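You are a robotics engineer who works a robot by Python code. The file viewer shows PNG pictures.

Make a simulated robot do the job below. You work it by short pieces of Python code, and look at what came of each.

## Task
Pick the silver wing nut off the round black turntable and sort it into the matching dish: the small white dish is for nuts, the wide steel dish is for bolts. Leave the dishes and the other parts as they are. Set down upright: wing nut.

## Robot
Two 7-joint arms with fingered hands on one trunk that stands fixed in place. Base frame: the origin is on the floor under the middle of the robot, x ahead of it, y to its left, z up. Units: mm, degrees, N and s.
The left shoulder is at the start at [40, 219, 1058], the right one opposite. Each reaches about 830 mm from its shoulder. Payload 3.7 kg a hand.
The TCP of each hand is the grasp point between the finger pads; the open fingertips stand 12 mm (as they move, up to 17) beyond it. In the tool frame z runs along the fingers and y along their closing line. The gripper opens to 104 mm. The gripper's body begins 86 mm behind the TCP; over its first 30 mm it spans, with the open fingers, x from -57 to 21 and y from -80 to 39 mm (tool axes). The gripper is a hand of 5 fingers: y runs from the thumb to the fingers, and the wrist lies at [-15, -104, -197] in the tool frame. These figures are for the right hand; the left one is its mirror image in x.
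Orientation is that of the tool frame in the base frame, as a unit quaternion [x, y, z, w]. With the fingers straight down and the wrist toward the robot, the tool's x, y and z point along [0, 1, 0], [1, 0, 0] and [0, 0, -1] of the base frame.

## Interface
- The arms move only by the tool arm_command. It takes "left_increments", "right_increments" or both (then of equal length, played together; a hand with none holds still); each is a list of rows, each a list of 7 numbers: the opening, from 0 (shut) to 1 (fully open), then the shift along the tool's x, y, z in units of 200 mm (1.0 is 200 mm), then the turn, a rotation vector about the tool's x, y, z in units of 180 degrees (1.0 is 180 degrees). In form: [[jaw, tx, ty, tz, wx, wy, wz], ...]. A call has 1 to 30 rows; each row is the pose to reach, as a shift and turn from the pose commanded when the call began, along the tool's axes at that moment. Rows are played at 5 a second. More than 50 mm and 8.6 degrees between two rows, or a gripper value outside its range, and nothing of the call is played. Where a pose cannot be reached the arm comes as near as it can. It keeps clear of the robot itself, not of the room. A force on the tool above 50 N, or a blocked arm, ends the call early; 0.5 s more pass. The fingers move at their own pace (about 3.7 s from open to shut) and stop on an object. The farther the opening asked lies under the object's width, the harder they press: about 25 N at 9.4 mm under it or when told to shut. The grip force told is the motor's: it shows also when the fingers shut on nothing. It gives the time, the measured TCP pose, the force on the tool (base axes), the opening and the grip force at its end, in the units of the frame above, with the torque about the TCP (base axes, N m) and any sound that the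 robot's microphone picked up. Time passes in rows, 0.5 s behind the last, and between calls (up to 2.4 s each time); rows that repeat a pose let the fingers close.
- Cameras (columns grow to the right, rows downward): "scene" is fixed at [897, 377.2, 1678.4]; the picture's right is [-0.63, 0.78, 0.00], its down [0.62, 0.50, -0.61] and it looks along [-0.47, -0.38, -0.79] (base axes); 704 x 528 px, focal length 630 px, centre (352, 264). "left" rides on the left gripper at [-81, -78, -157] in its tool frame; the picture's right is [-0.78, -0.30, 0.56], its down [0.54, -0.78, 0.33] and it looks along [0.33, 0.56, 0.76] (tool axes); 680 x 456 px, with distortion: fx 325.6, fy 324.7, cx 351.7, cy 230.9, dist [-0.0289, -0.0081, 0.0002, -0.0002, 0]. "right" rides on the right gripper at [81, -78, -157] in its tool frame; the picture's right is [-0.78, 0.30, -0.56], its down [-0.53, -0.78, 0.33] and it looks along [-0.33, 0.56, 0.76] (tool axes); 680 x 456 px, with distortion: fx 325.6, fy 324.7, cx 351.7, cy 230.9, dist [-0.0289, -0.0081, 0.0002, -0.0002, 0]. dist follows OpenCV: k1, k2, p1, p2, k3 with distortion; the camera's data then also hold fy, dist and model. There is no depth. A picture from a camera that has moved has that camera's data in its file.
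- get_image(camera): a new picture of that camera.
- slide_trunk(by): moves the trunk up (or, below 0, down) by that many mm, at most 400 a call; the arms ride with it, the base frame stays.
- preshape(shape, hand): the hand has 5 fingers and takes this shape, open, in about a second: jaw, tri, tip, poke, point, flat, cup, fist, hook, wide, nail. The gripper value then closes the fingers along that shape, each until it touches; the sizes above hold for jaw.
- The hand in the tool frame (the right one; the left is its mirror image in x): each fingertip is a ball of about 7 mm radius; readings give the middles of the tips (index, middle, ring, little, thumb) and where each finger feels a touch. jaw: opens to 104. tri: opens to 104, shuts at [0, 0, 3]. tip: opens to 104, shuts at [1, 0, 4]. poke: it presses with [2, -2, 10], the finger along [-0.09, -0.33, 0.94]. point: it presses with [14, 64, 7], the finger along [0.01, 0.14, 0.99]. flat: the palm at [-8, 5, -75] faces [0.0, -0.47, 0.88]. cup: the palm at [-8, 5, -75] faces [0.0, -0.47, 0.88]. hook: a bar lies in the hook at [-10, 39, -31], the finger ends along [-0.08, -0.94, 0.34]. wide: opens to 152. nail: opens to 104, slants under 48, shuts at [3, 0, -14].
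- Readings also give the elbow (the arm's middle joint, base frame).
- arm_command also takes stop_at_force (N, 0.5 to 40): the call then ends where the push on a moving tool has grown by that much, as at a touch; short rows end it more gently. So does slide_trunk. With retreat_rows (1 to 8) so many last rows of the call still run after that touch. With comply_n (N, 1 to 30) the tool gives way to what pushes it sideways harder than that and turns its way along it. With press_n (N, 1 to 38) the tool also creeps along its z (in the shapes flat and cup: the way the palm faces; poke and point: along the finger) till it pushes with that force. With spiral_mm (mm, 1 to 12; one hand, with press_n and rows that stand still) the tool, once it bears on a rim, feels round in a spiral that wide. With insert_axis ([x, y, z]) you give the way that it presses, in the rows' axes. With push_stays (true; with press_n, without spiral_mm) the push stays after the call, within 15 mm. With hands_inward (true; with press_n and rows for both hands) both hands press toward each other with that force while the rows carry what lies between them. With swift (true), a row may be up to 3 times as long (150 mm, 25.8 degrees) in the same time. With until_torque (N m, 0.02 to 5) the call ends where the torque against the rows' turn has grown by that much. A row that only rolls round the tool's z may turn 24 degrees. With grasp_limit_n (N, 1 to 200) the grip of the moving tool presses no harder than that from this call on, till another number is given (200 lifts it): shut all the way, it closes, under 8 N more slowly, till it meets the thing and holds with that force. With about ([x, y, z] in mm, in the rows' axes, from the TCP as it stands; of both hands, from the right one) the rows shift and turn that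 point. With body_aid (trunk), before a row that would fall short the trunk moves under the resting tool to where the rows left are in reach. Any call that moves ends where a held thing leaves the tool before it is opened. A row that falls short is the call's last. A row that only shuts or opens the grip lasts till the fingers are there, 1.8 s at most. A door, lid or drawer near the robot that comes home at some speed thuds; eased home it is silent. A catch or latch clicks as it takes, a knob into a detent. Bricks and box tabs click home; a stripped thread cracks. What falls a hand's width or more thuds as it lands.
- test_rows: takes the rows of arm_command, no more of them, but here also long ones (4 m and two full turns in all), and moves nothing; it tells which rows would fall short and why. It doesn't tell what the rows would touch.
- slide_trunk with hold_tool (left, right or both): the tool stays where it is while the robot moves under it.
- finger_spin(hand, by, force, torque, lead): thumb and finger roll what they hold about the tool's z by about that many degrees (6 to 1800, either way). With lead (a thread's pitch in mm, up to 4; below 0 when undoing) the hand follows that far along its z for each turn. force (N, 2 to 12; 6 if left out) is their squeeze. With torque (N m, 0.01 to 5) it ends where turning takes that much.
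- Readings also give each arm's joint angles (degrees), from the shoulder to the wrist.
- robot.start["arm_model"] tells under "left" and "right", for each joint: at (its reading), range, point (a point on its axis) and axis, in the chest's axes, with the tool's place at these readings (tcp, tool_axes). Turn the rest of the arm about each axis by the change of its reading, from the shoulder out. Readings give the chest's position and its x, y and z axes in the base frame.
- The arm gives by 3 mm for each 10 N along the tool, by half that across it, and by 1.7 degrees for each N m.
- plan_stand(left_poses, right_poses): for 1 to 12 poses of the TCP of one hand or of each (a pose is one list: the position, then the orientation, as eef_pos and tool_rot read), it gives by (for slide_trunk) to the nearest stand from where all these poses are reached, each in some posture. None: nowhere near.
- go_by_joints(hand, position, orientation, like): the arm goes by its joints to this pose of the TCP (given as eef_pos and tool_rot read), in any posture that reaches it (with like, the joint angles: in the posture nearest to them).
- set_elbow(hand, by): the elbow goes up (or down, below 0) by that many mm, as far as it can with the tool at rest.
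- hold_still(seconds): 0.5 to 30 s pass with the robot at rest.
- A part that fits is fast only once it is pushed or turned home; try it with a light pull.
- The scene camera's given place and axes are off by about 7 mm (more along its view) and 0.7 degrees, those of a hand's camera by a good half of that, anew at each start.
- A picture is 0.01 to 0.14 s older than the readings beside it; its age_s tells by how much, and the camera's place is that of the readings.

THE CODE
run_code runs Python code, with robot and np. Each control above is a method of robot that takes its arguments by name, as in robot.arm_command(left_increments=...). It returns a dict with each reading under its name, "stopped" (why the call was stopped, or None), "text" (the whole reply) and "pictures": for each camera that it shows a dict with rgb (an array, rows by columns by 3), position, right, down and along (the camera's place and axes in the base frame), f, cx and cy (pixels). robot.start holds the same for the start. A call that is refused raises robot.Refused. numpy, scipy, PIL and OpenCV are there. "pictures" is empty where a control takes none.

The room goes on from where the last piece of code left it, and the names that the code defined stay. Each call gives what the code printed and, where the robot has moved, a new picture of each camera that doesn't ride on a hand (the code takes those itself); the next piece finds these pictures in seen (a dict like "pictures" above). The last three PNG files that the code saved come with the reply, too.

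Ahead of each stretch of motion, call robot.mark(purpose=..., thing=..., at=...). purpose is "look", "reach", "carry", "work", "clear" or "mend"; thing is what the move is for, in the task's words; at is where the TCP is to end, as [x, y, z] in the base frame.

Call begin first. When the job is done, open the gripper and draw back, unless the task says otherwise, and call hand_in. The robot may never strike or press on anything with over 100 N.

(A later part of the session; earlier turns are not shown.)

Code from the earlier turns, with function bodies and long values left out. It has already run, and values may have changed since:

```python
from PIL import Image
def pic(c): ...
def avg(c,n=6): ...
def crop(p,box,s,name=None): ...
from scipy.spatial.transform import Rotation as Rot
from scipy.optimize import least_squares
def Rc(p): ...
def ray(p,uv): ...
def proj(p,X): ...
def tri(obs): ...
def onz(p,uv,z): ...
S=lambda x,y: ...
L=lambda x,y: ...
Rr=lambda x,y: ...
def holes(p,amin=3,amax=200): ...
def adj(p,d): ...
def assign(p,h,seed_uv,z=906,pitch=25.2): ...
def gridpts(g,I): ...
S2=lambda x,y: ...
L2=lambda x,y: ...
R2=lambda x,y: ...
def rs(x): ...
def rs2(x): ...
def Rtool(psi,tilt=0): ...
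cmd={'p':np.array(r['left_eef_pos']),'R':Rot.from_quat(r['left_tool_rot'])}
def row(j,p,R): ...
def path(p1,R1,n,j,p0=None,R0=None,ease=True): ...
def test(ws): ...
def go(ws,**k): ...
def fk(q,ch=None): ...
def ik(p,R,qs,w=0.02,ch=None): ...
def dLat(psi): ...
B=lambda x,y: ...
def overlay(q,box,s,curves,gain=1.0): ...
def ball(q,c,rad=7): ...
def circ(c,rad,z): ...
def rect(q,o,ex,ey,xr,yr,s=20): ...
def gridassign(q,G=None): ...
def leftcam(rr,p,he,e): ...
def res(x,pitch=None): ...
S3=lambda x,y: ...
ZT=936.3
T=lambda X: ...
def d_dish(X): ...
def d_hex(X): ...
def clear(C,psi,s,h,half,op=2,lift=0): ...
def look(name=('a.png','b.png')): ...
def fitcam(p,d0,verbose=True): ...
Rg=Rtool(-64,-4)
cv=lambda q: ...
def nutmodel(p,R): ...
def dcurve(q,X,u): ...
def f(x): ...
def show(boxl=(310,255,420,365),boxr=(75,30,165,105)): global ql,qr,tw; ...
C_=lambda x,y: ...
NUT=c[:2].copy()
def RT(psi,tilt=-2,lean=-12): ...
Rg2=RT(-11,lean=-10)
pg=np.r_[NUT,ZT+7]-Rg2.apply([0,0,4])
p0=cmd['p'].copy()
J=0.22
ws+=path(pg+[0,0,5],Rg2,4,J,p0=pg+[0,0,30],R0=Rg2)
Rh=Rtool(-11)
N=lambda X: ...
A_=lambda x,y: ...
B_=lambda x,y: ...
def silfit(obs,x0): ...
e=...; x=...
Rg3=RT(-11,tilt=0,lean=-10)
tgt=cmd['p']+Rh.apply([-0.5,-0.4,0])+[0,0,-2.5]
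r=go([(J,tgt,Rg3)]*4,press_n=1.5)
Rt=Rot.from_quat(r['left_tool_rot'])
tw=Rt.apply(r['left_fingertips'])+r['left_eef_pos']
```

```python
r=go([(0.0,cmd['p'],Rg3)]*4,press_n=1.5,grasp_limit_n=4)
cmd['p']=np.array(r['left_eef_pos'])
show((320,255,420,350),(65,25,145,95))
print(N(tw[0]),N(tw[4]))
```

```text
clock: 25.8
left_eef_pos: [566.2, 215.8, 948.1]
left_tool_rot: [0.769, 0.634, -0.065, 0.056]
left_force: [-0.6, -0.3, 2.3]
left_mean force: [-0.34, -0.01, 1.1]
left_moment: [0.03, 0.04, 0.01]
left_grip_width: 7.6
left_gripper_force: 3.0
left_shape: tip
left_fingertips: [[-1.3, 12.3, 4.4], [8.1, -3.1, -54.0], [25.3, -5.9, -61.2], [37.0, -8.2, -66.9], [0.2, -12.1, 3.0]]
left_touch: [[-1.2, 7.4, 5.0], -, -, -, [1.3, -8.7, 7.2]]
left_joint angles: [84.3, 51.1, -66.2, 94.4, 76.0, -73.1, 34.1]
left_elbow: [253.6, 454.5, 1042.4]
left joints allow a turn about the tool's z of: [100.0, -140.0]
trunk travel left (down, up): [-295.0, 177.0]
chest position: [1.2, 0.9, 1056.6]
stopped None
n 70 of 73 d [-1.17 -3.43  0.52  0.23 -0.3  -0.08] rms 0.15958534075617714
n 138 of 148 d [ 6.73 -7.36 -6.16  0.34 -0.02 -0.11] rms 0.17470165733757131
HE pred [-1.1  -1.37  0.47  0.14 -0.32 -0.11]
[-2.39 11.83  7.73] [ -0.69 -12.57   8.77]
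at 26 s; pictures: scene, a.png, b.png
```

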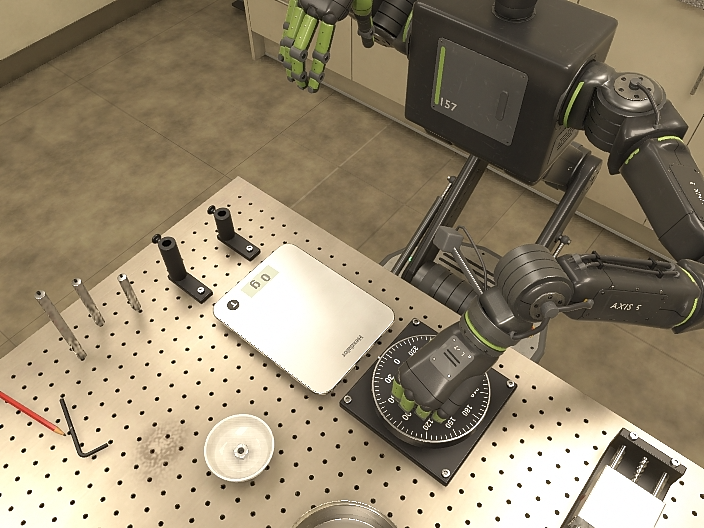

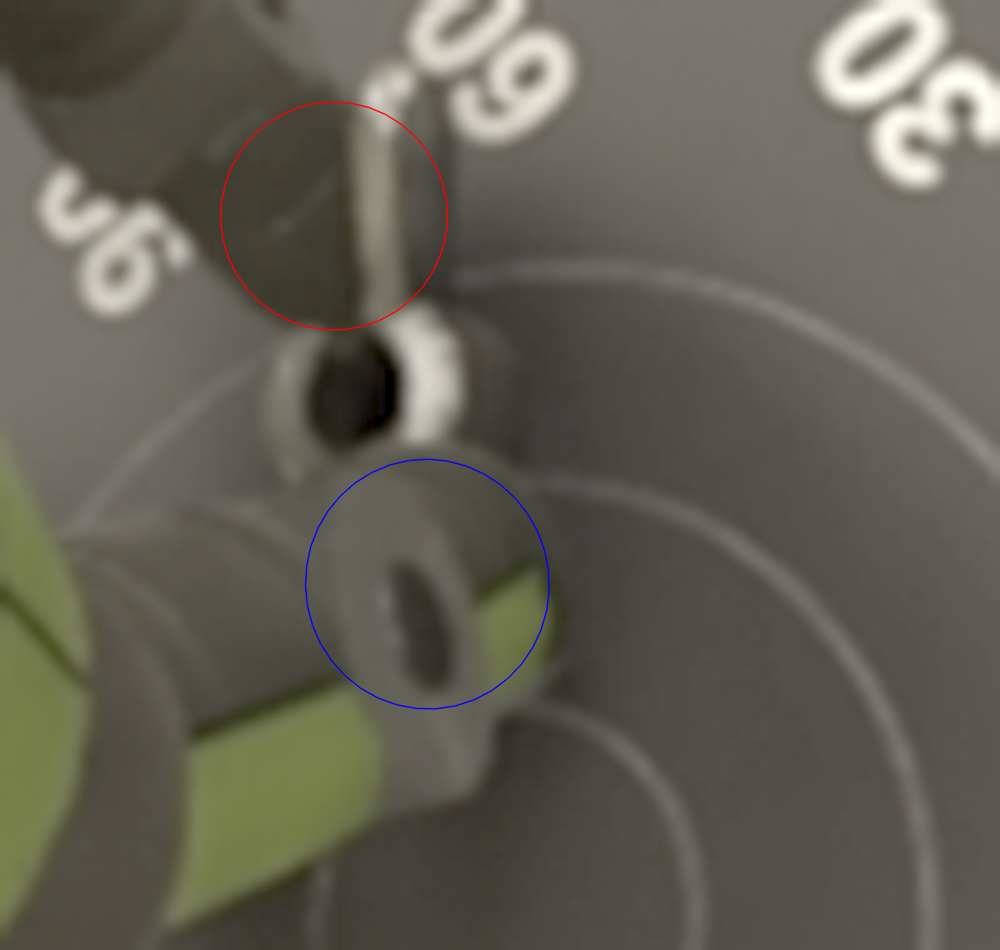

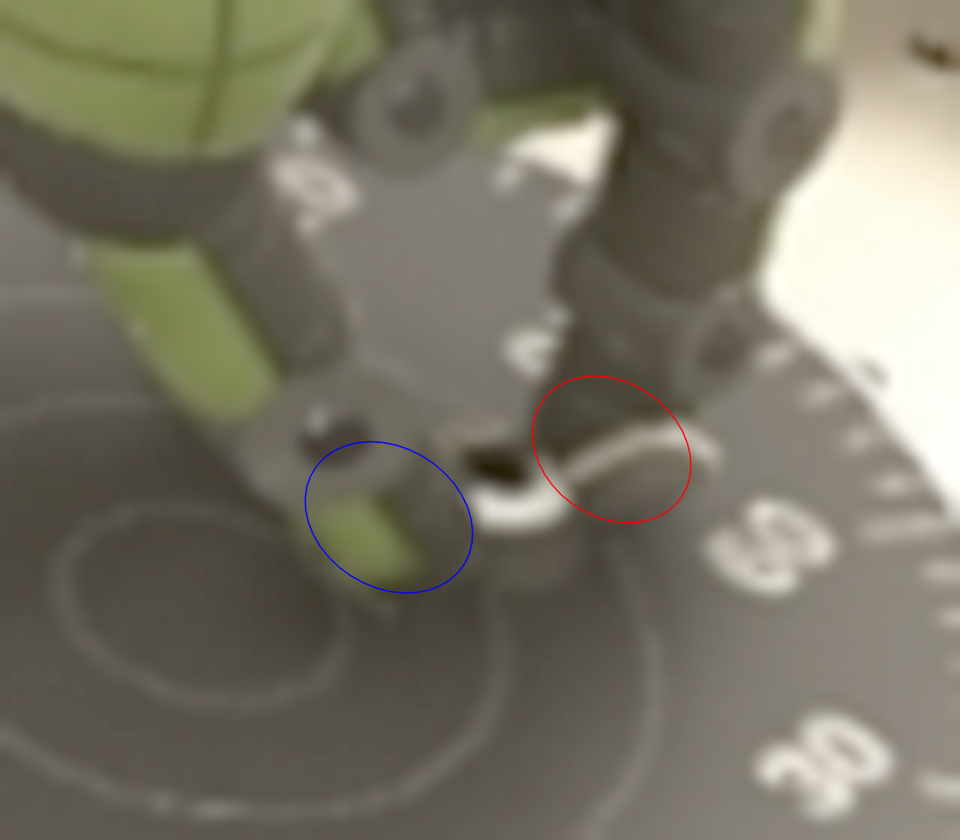

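```python
qlg,qrg,rg=ql,qr,r
robot.mark(purpose="carry",thing="silver wing nut",at=[746,107,921])
r=go(path(cmd['p']+[0,0,8],Rg3,3,0.0))
show((320,255,420,350),(65,25,145,95))
print(N(tw[0]),N(tw[4]))
```

```text
clock: 26.9
left_eef_pos: [567.1, 216.3, 955.6]
left_tool_rot: [0.769, 0.633, -0.067, 0.055]
left_force: [-0.3, 0.2, 1.2]
left_moment: [0.0, 0.03, 0.03]
left_grip_width: 5.5
left_gripper_force: 3.1
left_shape: tip
left_fingertips: [[-0.7, 6.6, 3.6], [8.1, -3.1, -54.0], [24.6, -6.0, -62.2], [35.1, -7.2, -67.6], [-1.1, -7.4, 2.3]]
left_touch: [[0.6, 0.3, 4.5], -, -, -, [0.2, -5.3, 6.8]]
left_joint angles: [85.1, 50.7, -65.8, 93.9, 76.6, -74.1, 33.9]
left_elbow: [253.9, 452.1, 1048.3]
left joints allow a turn about the tool's z of: [100.0, -130.0]
trunk travel left (down, up): [-295.0, 177.0]
chest position: [1.6, 1.0, 1056.6]
stopped None
n 75 of 78 d [-0.51 -1.71  1.68  0.16 -0.49 -0.08] rms 0.3205498237951393
n 139 of 152 d [ 6.76 -7.46 -6.1   0.34 -0.01 -0.1 ] rms 0.1638531031185469
HE pred [-1.1  -1.37  0.48  0.14 -0.32 -0.11]
[-1.02  6.9  15.87] [-1.17 -7.1  17.23]
at 27 s; pictures: scene, a.png, b.png
```

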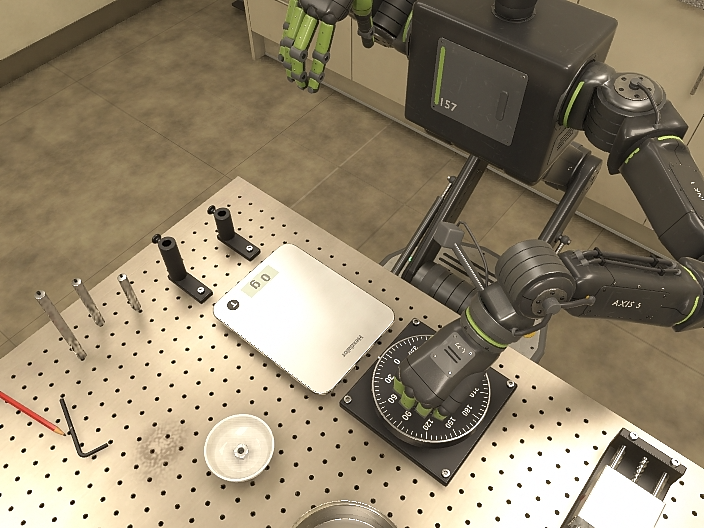

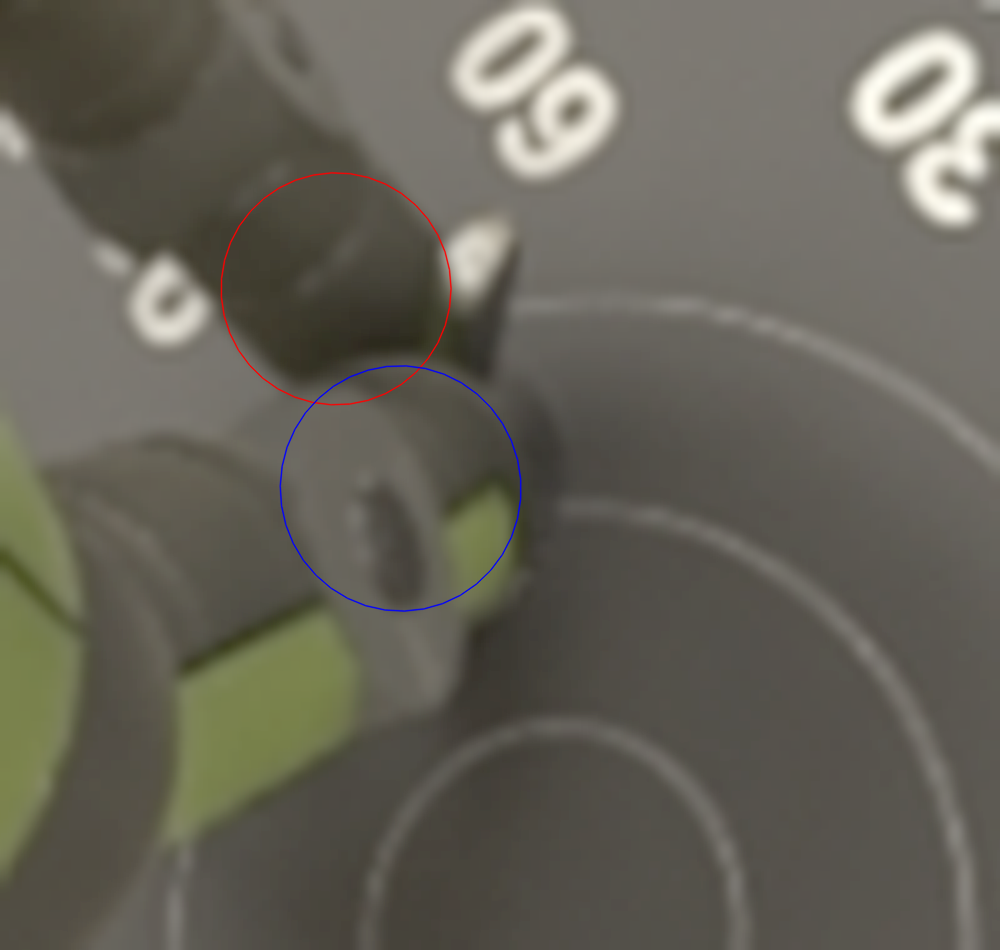

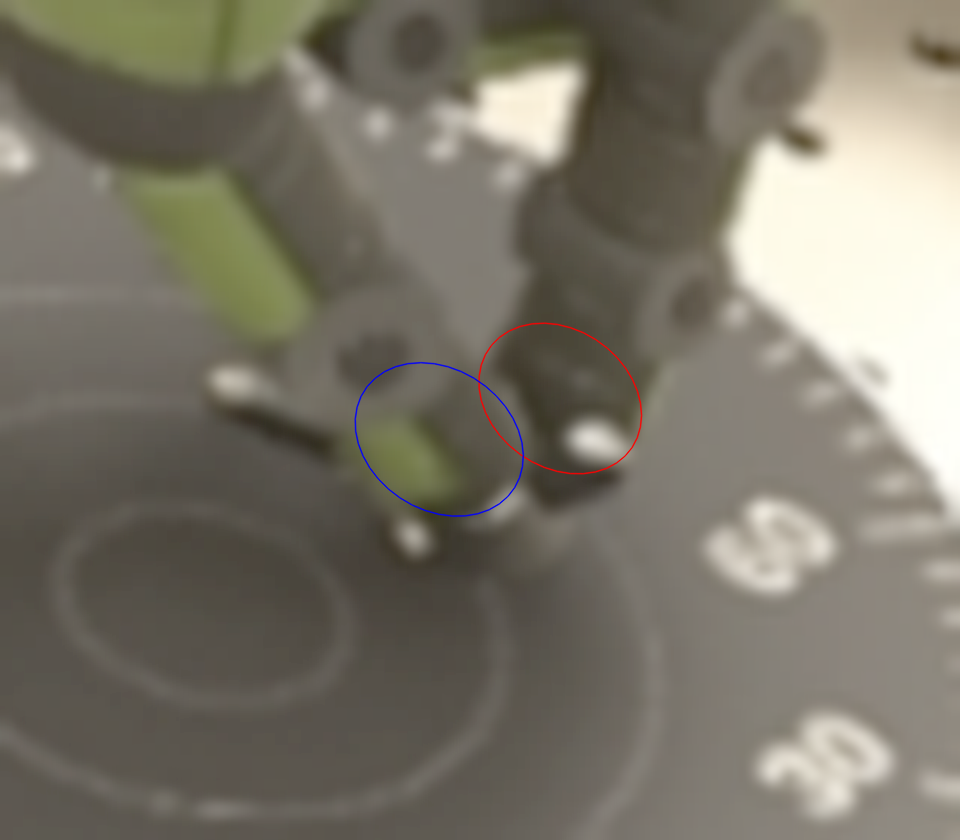

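```python
ql,qr,tw=look(); ql['rgb']=avg('left',12)['rgb']; qr['rgb']=avg('right',12)['rgb']
X,e=tri([(ql,A_(470,262)),(qr,B_(595,440))]); print(X,N(X),e)
def f(x):
    R=Rot.from_rotvec(x[3:]); p=x[:3]; m=nutmodel(p,R); w1=R.apply([-15.6,0,17.2])+p; w2=R.apply([15.6,0,17.2])+p
    return np.r_[proj(ql,w1)-A_(470,262),proj(qr,w1)-B_(595,440),proj(qr,w2)-B_(232,383),(m[2][0][:,2].min()-ZT-0.5)*2,[dcurve(ql,m[2][0],A_(*u)) for u in [(565,450),(545,400),(555,520)]],[dcurve(qr,m[2][0],B_(*u)) for u in [(575,530),(555,560),(515,575)]]]
oo=least_squares(f,np.r_[NUT,ZT+2,-.2,-.2,2.1]); pn,Rn=oo.x[:3],Rot.from_rotvec(oo.x[3:]); print(pn,Rn.as_matrix().T,np.degrees(np.arccos(Rn.apply([0,0,1])[2])),oo.fun)
print('tips in nut',Rn.inv().apply(tw[[0,4]]-pn))
Image.fromarray(overlay(ql,(320,255,420,350),10,nutmodel(pn,Rn),0.6)).save('a.png')
Image.fromarray(overlay(qr,(65,25,145,95),12,nutmodel(pn,Rn),0.6)).save('b.png')
```

```text
n 76 of 77 d [-0.51 -1.7   1.69  0.16 -0.49 -0.08] rms 0.3181285287759036
n 139 of 152 d [ 6.78 -7.43 -6.1   0.34 -0.01 -0.11] rms 0.17538573707225136
HE pred [-1.1  -1.37  0.48  0.14 -0.32 -0.11]
[565.34 204.51 960.02] [-11.61   0.83  23.72] [array([-0.1, -0.4]), array([-0.2,  0.1])]
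[565.26 215.45 939.54] [[-0.37  0.88 -0.3 ]
 [-0.86 -0.45 -0.24]
 [-0.34  0.17  0.92]] 22.454034850849546 [-0.02 -0.08 -0.37  0.07  0.96  0.22 -0.01  0.05  0.18  0.06  0.75  0.48
  0.1 ]
tips in nut [[-8.24 -9.23  8.61]
 [-1.3   1.19 15.02]]
at 27 s; pictures: a.png, b.png
```

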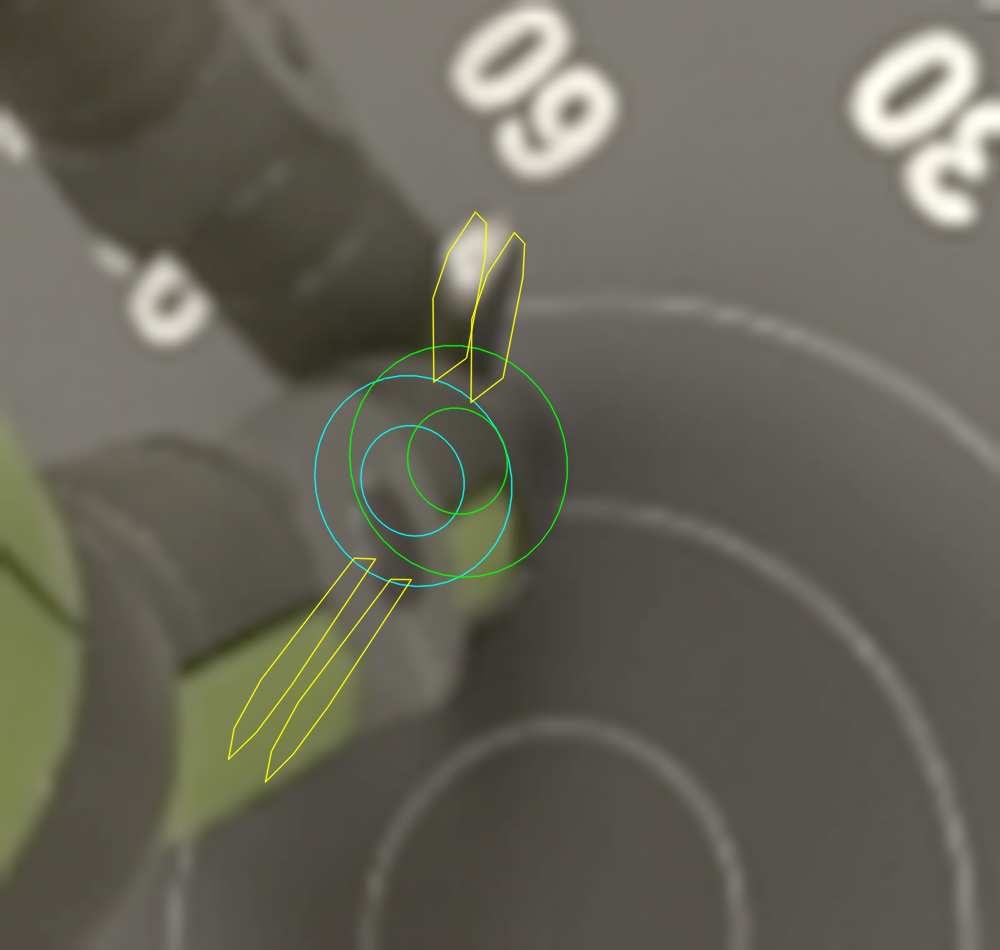

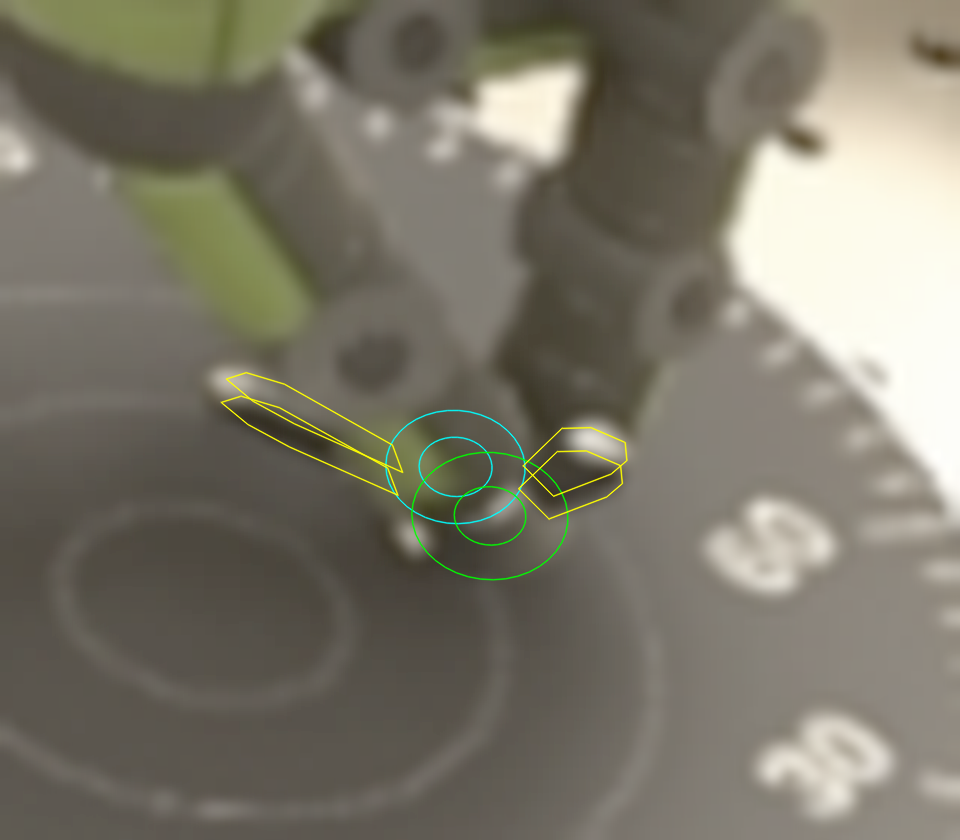

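```python
p0=cmd['p'].copy(); Rg4=RT(22,tilt=0,lean=-8)
hv=np.array([560.5,228.5,972.])
robot.mark(purpose="mend",thing="silver wing nut",at=[560,228,955])
J=0.15
ws=[(0.0,p0+[1,-0.3,1],Rg3),(0.0,p0+[2.5,-0.7,2.3],Rg3),(0.0,p0+[4,-1,4],Rg3),(0.0,p0+[5.5,-1,7],Rg3),(0.0,p0+[6,-1,11],Rg3),(J,p0+[6,0,16],Rg3)]
ws+=path(hv,Rg4,6,J,p0=p0+[6,0,18],R0=Rg3)
r=go(ws)
show((340,240,450,350),(65,20,145,95))
```

```text
clock: 28.2
left_eef_pos: [570.9, 215.0, 961.1]
left_tool_rot: [0.769, 0.633, -0.067, 0.055]
left_force: [0.1, -0.2, 0.3]
left_moment: [0.0, -0.01, 0.0]
left_grip_width: 0.4
left_gripper_force: 1.1
left_shape: tip
left_fingertips: [[-0.5, 6.7, 4.0], [8.4, -3.7, -48.6], [25.8, -7.5, -56.3], [36.5, -8.3, -62.5], [0.5, -7.5, 3.3]]
left_joint angles: [85.8, 49.7, -65.6, 92.4, 76.7, -74.7, 33.4]
left_elbow: [258.5, 446.5, 1049.1]
left joints allow a turn about the tool's z of: [100.0, -130.0]
trunk travel left (down, up): [-294.0, 178.0]
chest position: [1.5, 1.0, 1056.6]
stopped in row 4 (left hand): the held thing left the tool; the commanded pose is now the measured one
stopped stopped in row 4 (left hand): the held thing left the tool; the commanded pose is now the measured one
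n 83 of 86 d [-2.03 -2.94  0.4   0.15 -0.37 -0.1 ] rms 0.17035497280560133
n 138 of 152 d [ 6.71 -7.43 -6.16  0.34 -0.01 -0.11] rms 0.16737364491968476
HE pred [-1.1  -1.37  0.48  0.14 -0.32 -0.11]
at 28 s; pictures: scene, a.png, b.png
```

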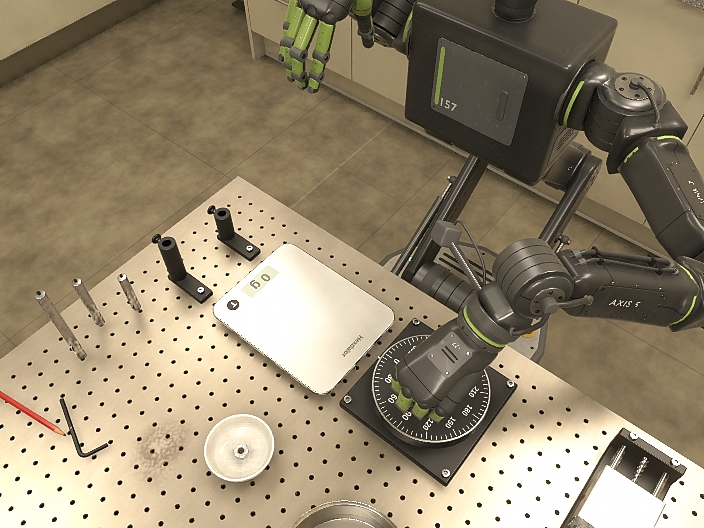

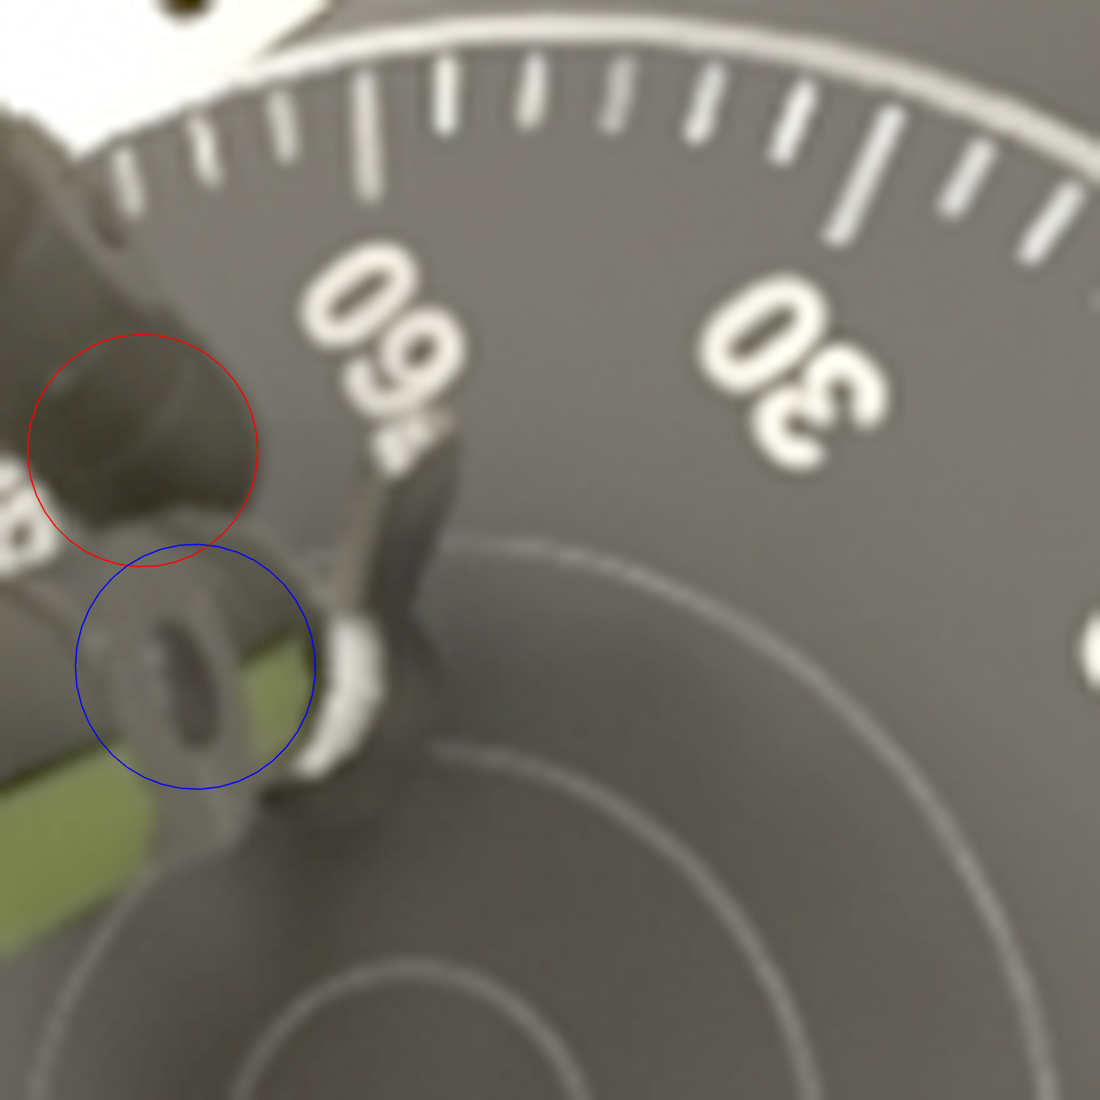

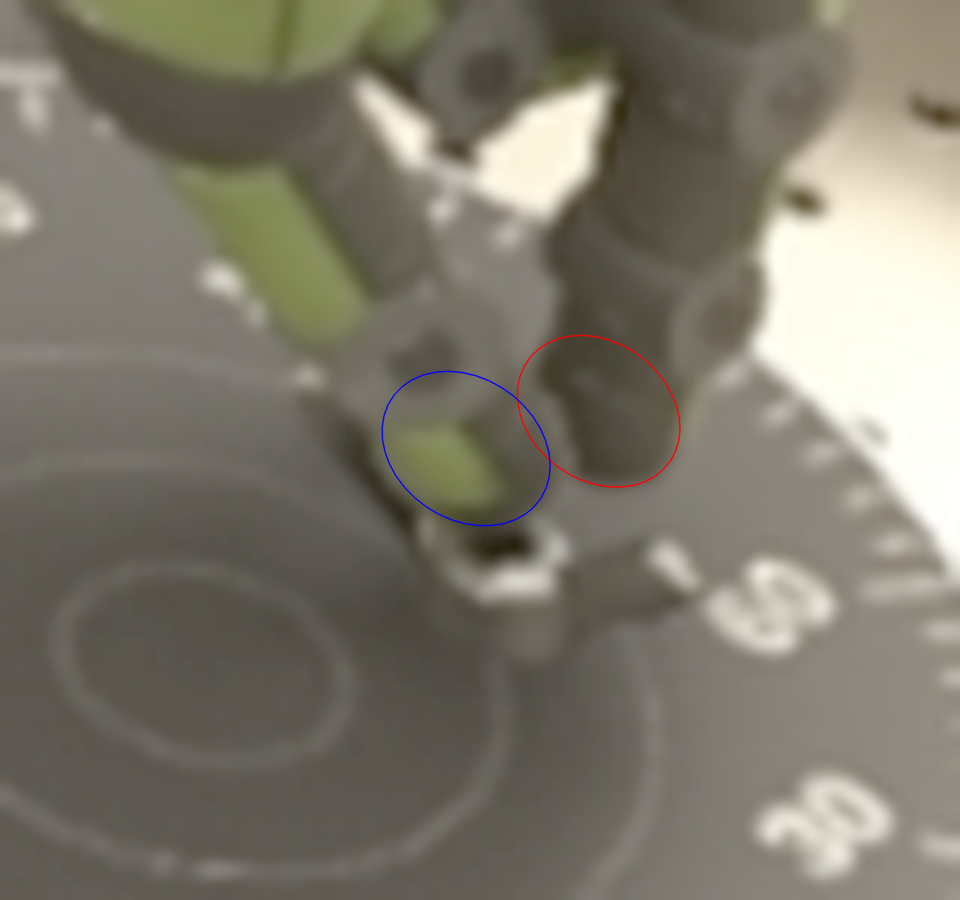

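```python
A_=lambda x,y:np.array([340+x/10,240+y/10]);B_=lambda x,y:np.array([65+x/12,20+y/12])
w1,e=tri([(ql,A_(402,440)),(qr,B_(670,560))]); print(w1,e)
c=onz(qr,B_(497,544),944.7); w2=onz(qr,B_(310,378),953.7); print(c,w2,np.degrees(np.arctan2(*(w2-w1)[[1,0]])),np.degrees(np.arctan2(*(c-w1)[[1,0]])))
WA=np.degrees(np.arctan2(*(w2-w1)[[1,0]])); NUT=c[:2].copy()
Rn=Rot.from_euler('z',WA,degrees=True); pn=np.r_[NUT,ZT]
Image.fromarray(overlay(ql,(340,255,420,340),12,nutmodel(pn,Rn),0.6)).save('a.png')
Image.fromarray(overlay(qr,(75,35,135,85),16,nutmodel(pn,Rn),0.6)).save('b.png')
```

```text
[569.25 199.3  953.74] [array([-0. , -0.3]), array([-0.2,  0. ])]
[565.4  214.71 944.7 ] [562.83 232.18 953.7 ] 101.03470636403812 104.01351302623382
at 28 s; pictures: a.png, b.png
```

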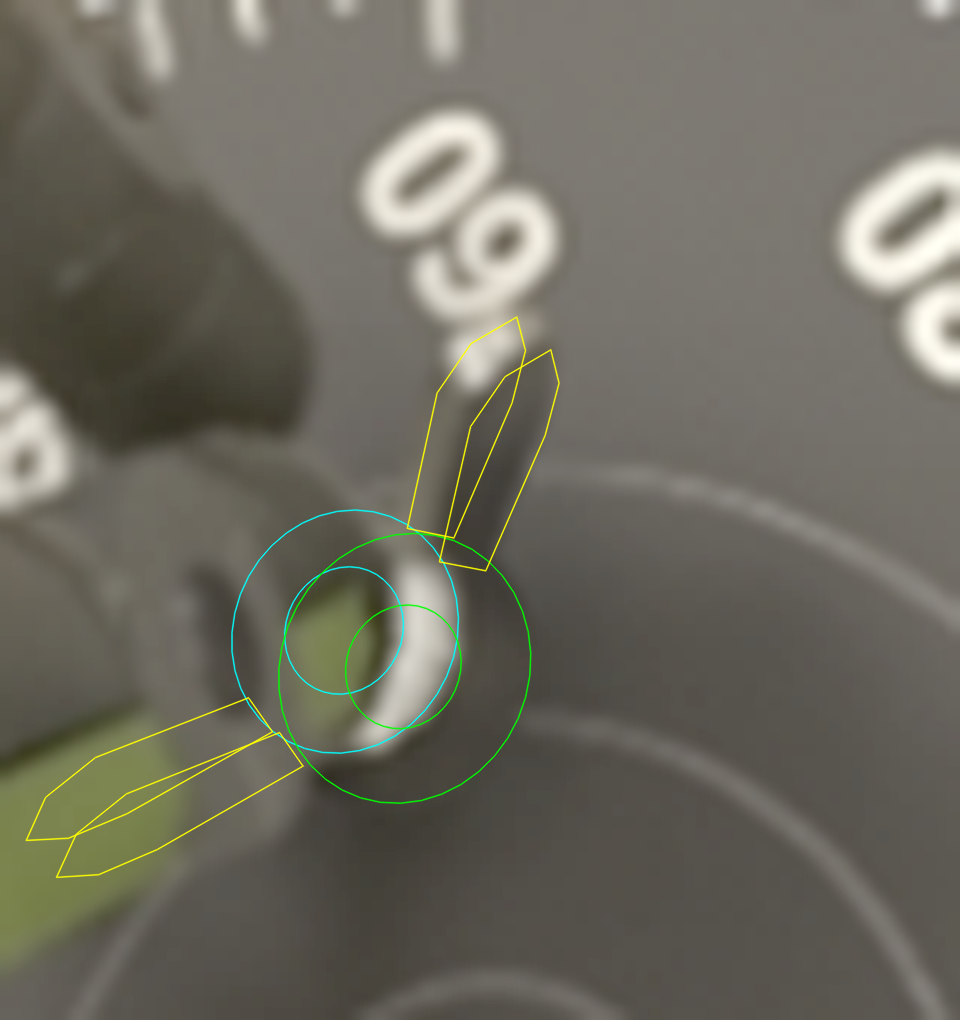

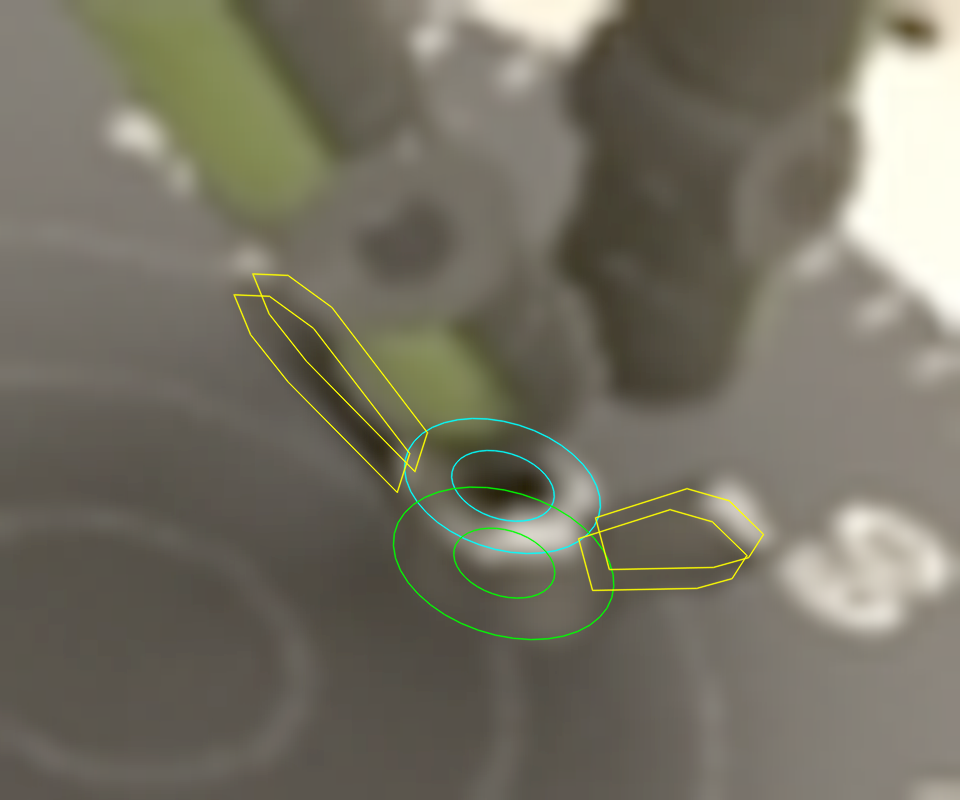

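```python
NUT=np.array([565.7,214.9]); WA=102.; Rh=Rtool(WA-90); ew=Rh.apply([1,0,0])
Rg4=RT(WA-90,tilt=0,lean=-8)
pg=np.r_[NUT,ZT+13.6]+13.3*ew-Rg4.apply([0,0,3.6])
robot.mark(purpose="mend",thing="silver wing nut",at=pg.round(0).tolist())
mid=np.r_[NUT,962.]
ws=path(mid,Rg4,4,J,ease=False)+path(pg,Rg4,5,J,p0=mid,R0=Rg4)
r=go(ws,grasp_limit_n=4.5)
show((330,255,420,345),(60,25,130,85))
print(cmd['p'],N(tw[0]),N(tw[4]))
```

```text
clock: 30.3
left_eef_pos: [563.7, 228.3, 954.2]
left_tool_rot: [0.628, 0.775, -0.046, 0.053]
left_force: [-0.7, -0.2, 0.5]
left_moment: [0.01, -0.02, -0.01]
left_grip_width: 16.8
left_gripper_force: 0.1
left_shape: tip
left_fingertips: [[-0.8, 15.5, 4.1], [8.5, -4.2, -46.4], [25.1, -6.7, -55.3], [36.1, -9.0, -62.0], [-0.5, -16.1, 2.7]]
left_joint angles: [87.0, 49.5, -68.5, 100.2, 62.6, -84.7, 61.6]
left_elbow: [259.1, 444.7, 1051.8]
left joints allow a turn about the tool's z of: [130.0, -120.0]
trunk travel left (down, up): [-294.0, 178.0]
chest position: [1.4, 1.0, 1056.6]
stopped None
n 70 of 74 d [ 0.65 -3.06  0.28  0.25 -0.27 -0.09] rms 0.13434302500521542
n 138 of 154 d [ 6.71 -7.31 -6.11  0.33 -0.01 -0.1 ] rms 0.16915704795115064
HE pred [-0.47 -1.7   0.43  0.25 -0.24 -0.12]
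[562.83 228.4  953.46] [12.14 16.31 13.88] [ 12.67 -15.28  15.37]
at 30 s; pictures: scene, a.png, b.png
```

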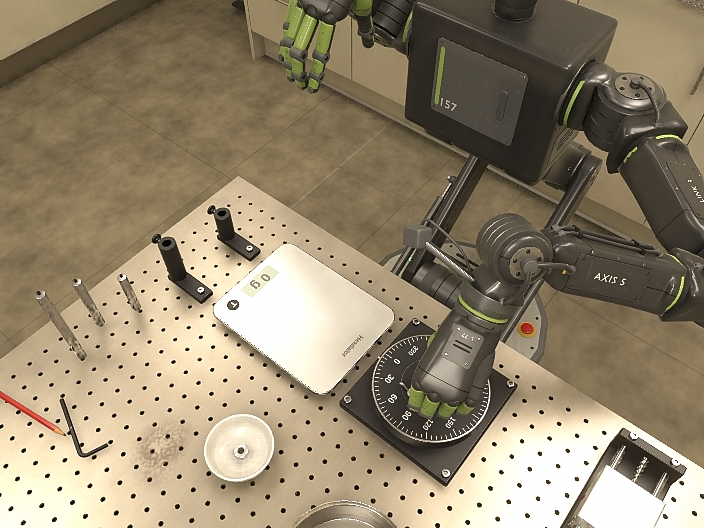

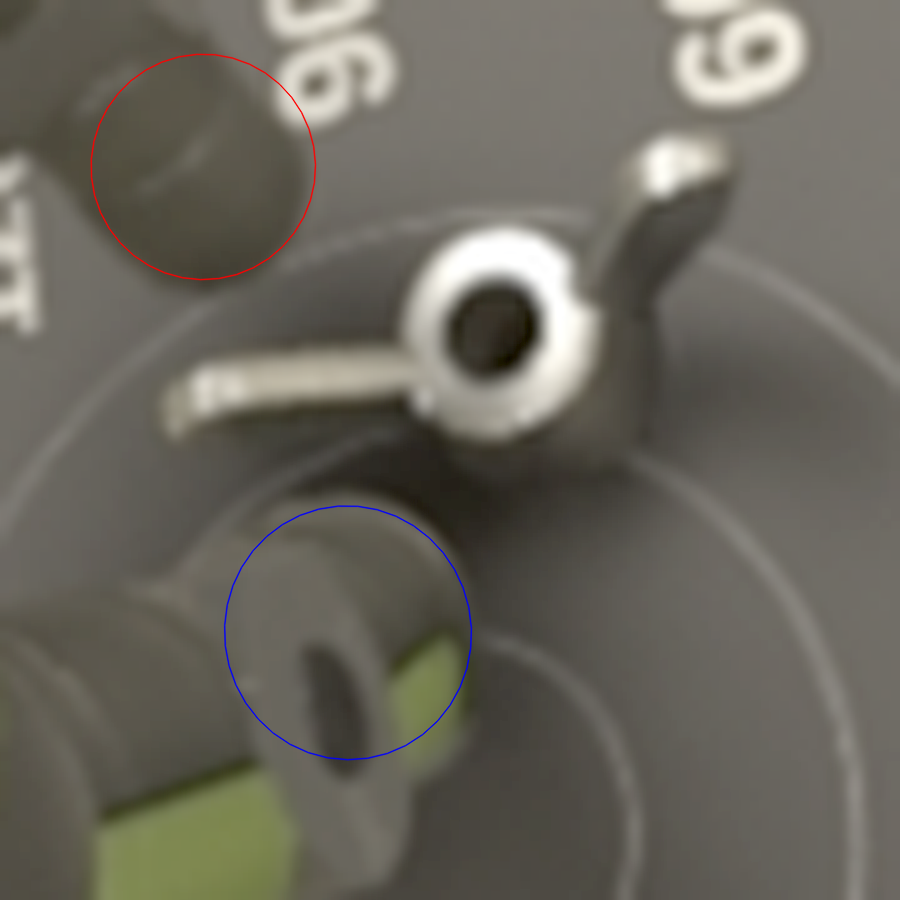

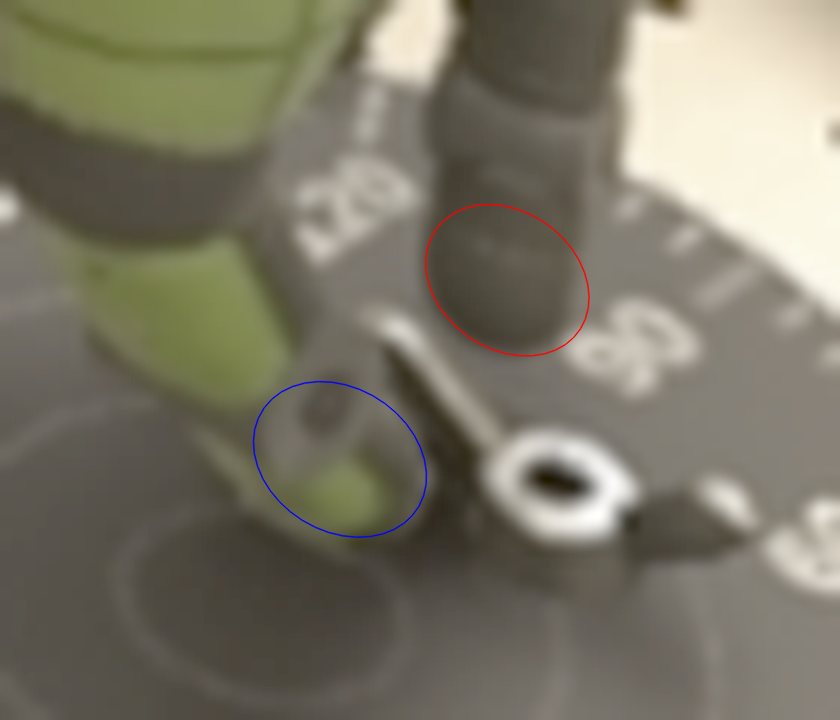

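```python
A_=lambda x,y:np.array([330+x/10,255+y/10]);B_=lambda x,y:np.array([60+x/12,25+y/12])
for nm,a,b in [('nut',(494,330),(559,482)),('w1',(668,165),(722,495)),('w2',(210,393),(395,325)),('index',(197,172),(502,280)),('thumb',(343,630),(340,462))]:
    X,e=tri([(ql,A_(*a)),(qr,B_(*b))]); print(nm,N(X),e)
Rn=Rot.from_euler('z',WA,degrees=True); pn=np.r_[NUT,ZT]
ex=lambda q:nutmodel(pn,Rn)+[(ball(q,pn+12.5*ew+[0,0,14.6]+1.3*Rh.apply([0,-1,0]),0.4),(255,0,0))]
Image.fromarray(overlay(ql,(335,260,415,320),14,ex(ql),0.6)).save('a.png')
Image.fromarray(overlay(qr,(75,35,135,85),16,ex(qr),0.6)).save('b.png')
```

```text
nut [-0.05  0.    8.39] [array([ 0.1, -0.1]), array([-0.1, -0. ])]
w1 [-15.66  -0.38  18.5 ] [array([-0.,  0.]), array([0., 0.])]
w2 [14.7   0.01 19.04] [array([-0.2,  0.1]), array([0.1, 0.1])]
index [12.73 16.35 13.48] [array([ 0.1, -0. ]), array([-0., -0.])]
thumb [ 13.15 -14.7   14.26] [array([ 0.2, -0.1]), array([-0.1, -0.1])]
at 30 s; pictures: a.png, b.png
```

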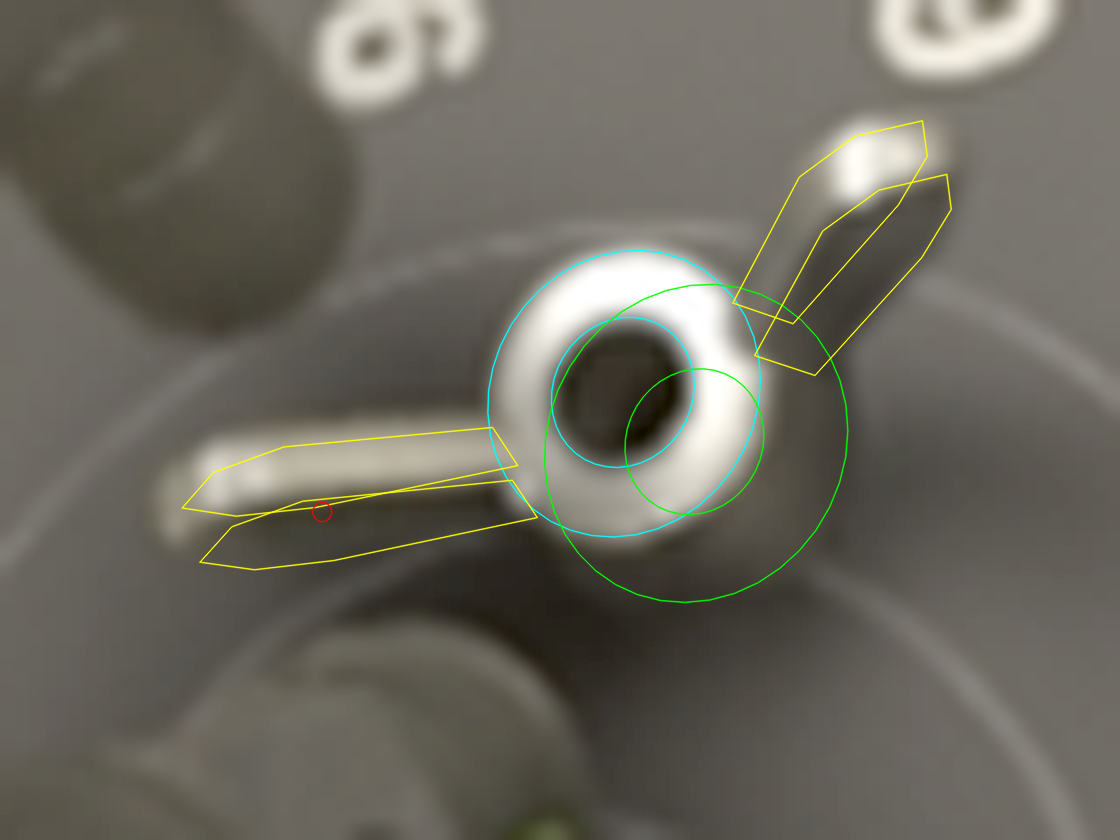

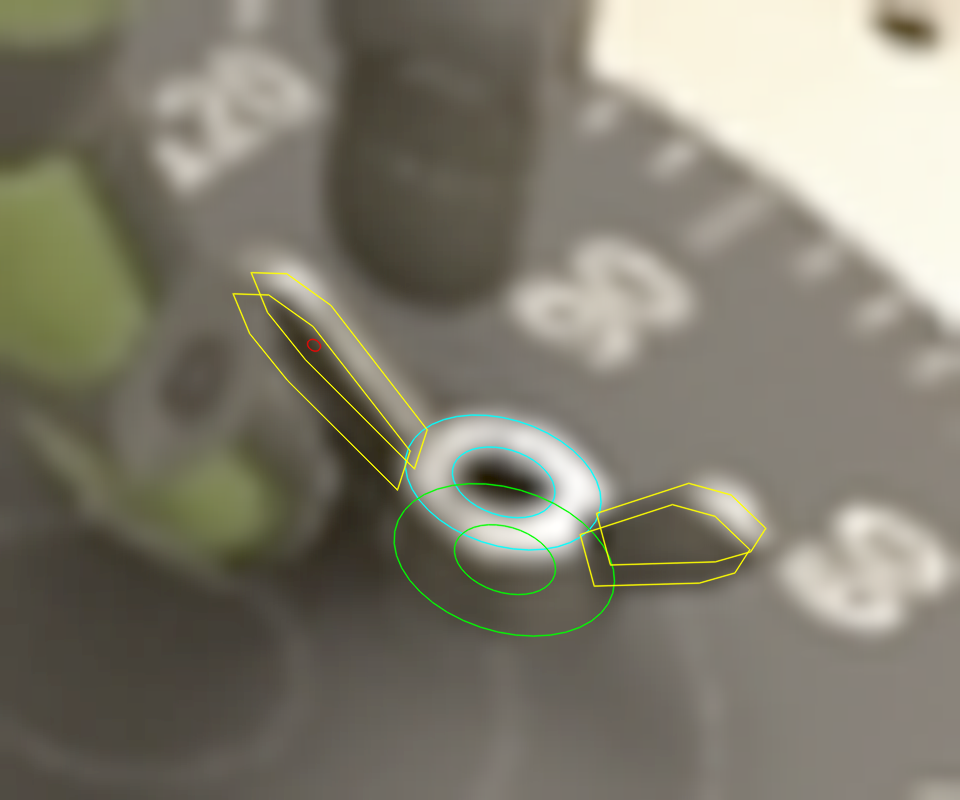

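```python
tgt=cmd['p']+Rh.apply([0.2,-0.4,0])+[0,0,-0.4]
r=go([(0.0,tgt,Rg4)]*4,grasp_limit_n=4.5)
show((330,255,420,345),(60,25,130,85))
print(cmd['p'],N(tw[0]),N(tw[4]))
Image.fromarray(overlay(ql,(335,260,415,330),14,nutmodel(pn,Rn),0.6)).save('a.png')
Image.fromarray(overlay(qr,(75,35,135,85),16,nutmodel(pn,Rn),0.6)).save('b.png')
```

```text
clock: 32.0
left_eef_pos: [562.4, 229.9, 952.8]
left_tool_rot: [0.628, 0.775, -0.046, 0.053]
left_force: [0.2, 0.6, 0.2]
left_mean force: [-0.01, 0.27, 0.53]
left_moment: [0.0, 0.01, 0.05]
left_grip_width: 0.0
left_gripper_force: 4.6
left_shape: tip
left_fingertips: [[-1.4, 4.6, 4.6], [7.2, -4.3, -54.0], [24.1, -7.2, -61.3], [36.2, -7.3, -67.0], [0.1, -8.2, 3.5]]
left_touch: [[-2.2, 1.0, 4.2], -, -, -, [0.3, -1.7, 4.0]]
left_joint angles: [86.8, 49.7, -68.5, 100.3, 62.5, -84.5, 61.6]
left_elbow: [259.7, 446.8, 1052.7]
left joints allow a turn about the tool's z of: [130.0, -120.0]
trunk travel left (down, up): [-294.0, 178.0]
chest position: [1.5, 0.9, 1056.6]
stopped None
n 64 of 74 d [-1.15 -2.34  0.3   0.3  -0.34 -0.18] rms 0.1415457535220749
n 139 of 153 d [ 6.63 -7.3  -6.22  0.33 -0.02 -0.1 ] rms 0.16664822329988582
HE pred [-0.47 -1.7   0.43  0.25 -0.24 -0.12]
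[562.4  228.51 953.06] [13.32  4.47 12.12] [14.98 -8.33 13.06]
at 32 s; pictures: scene, a.png, b.png
```

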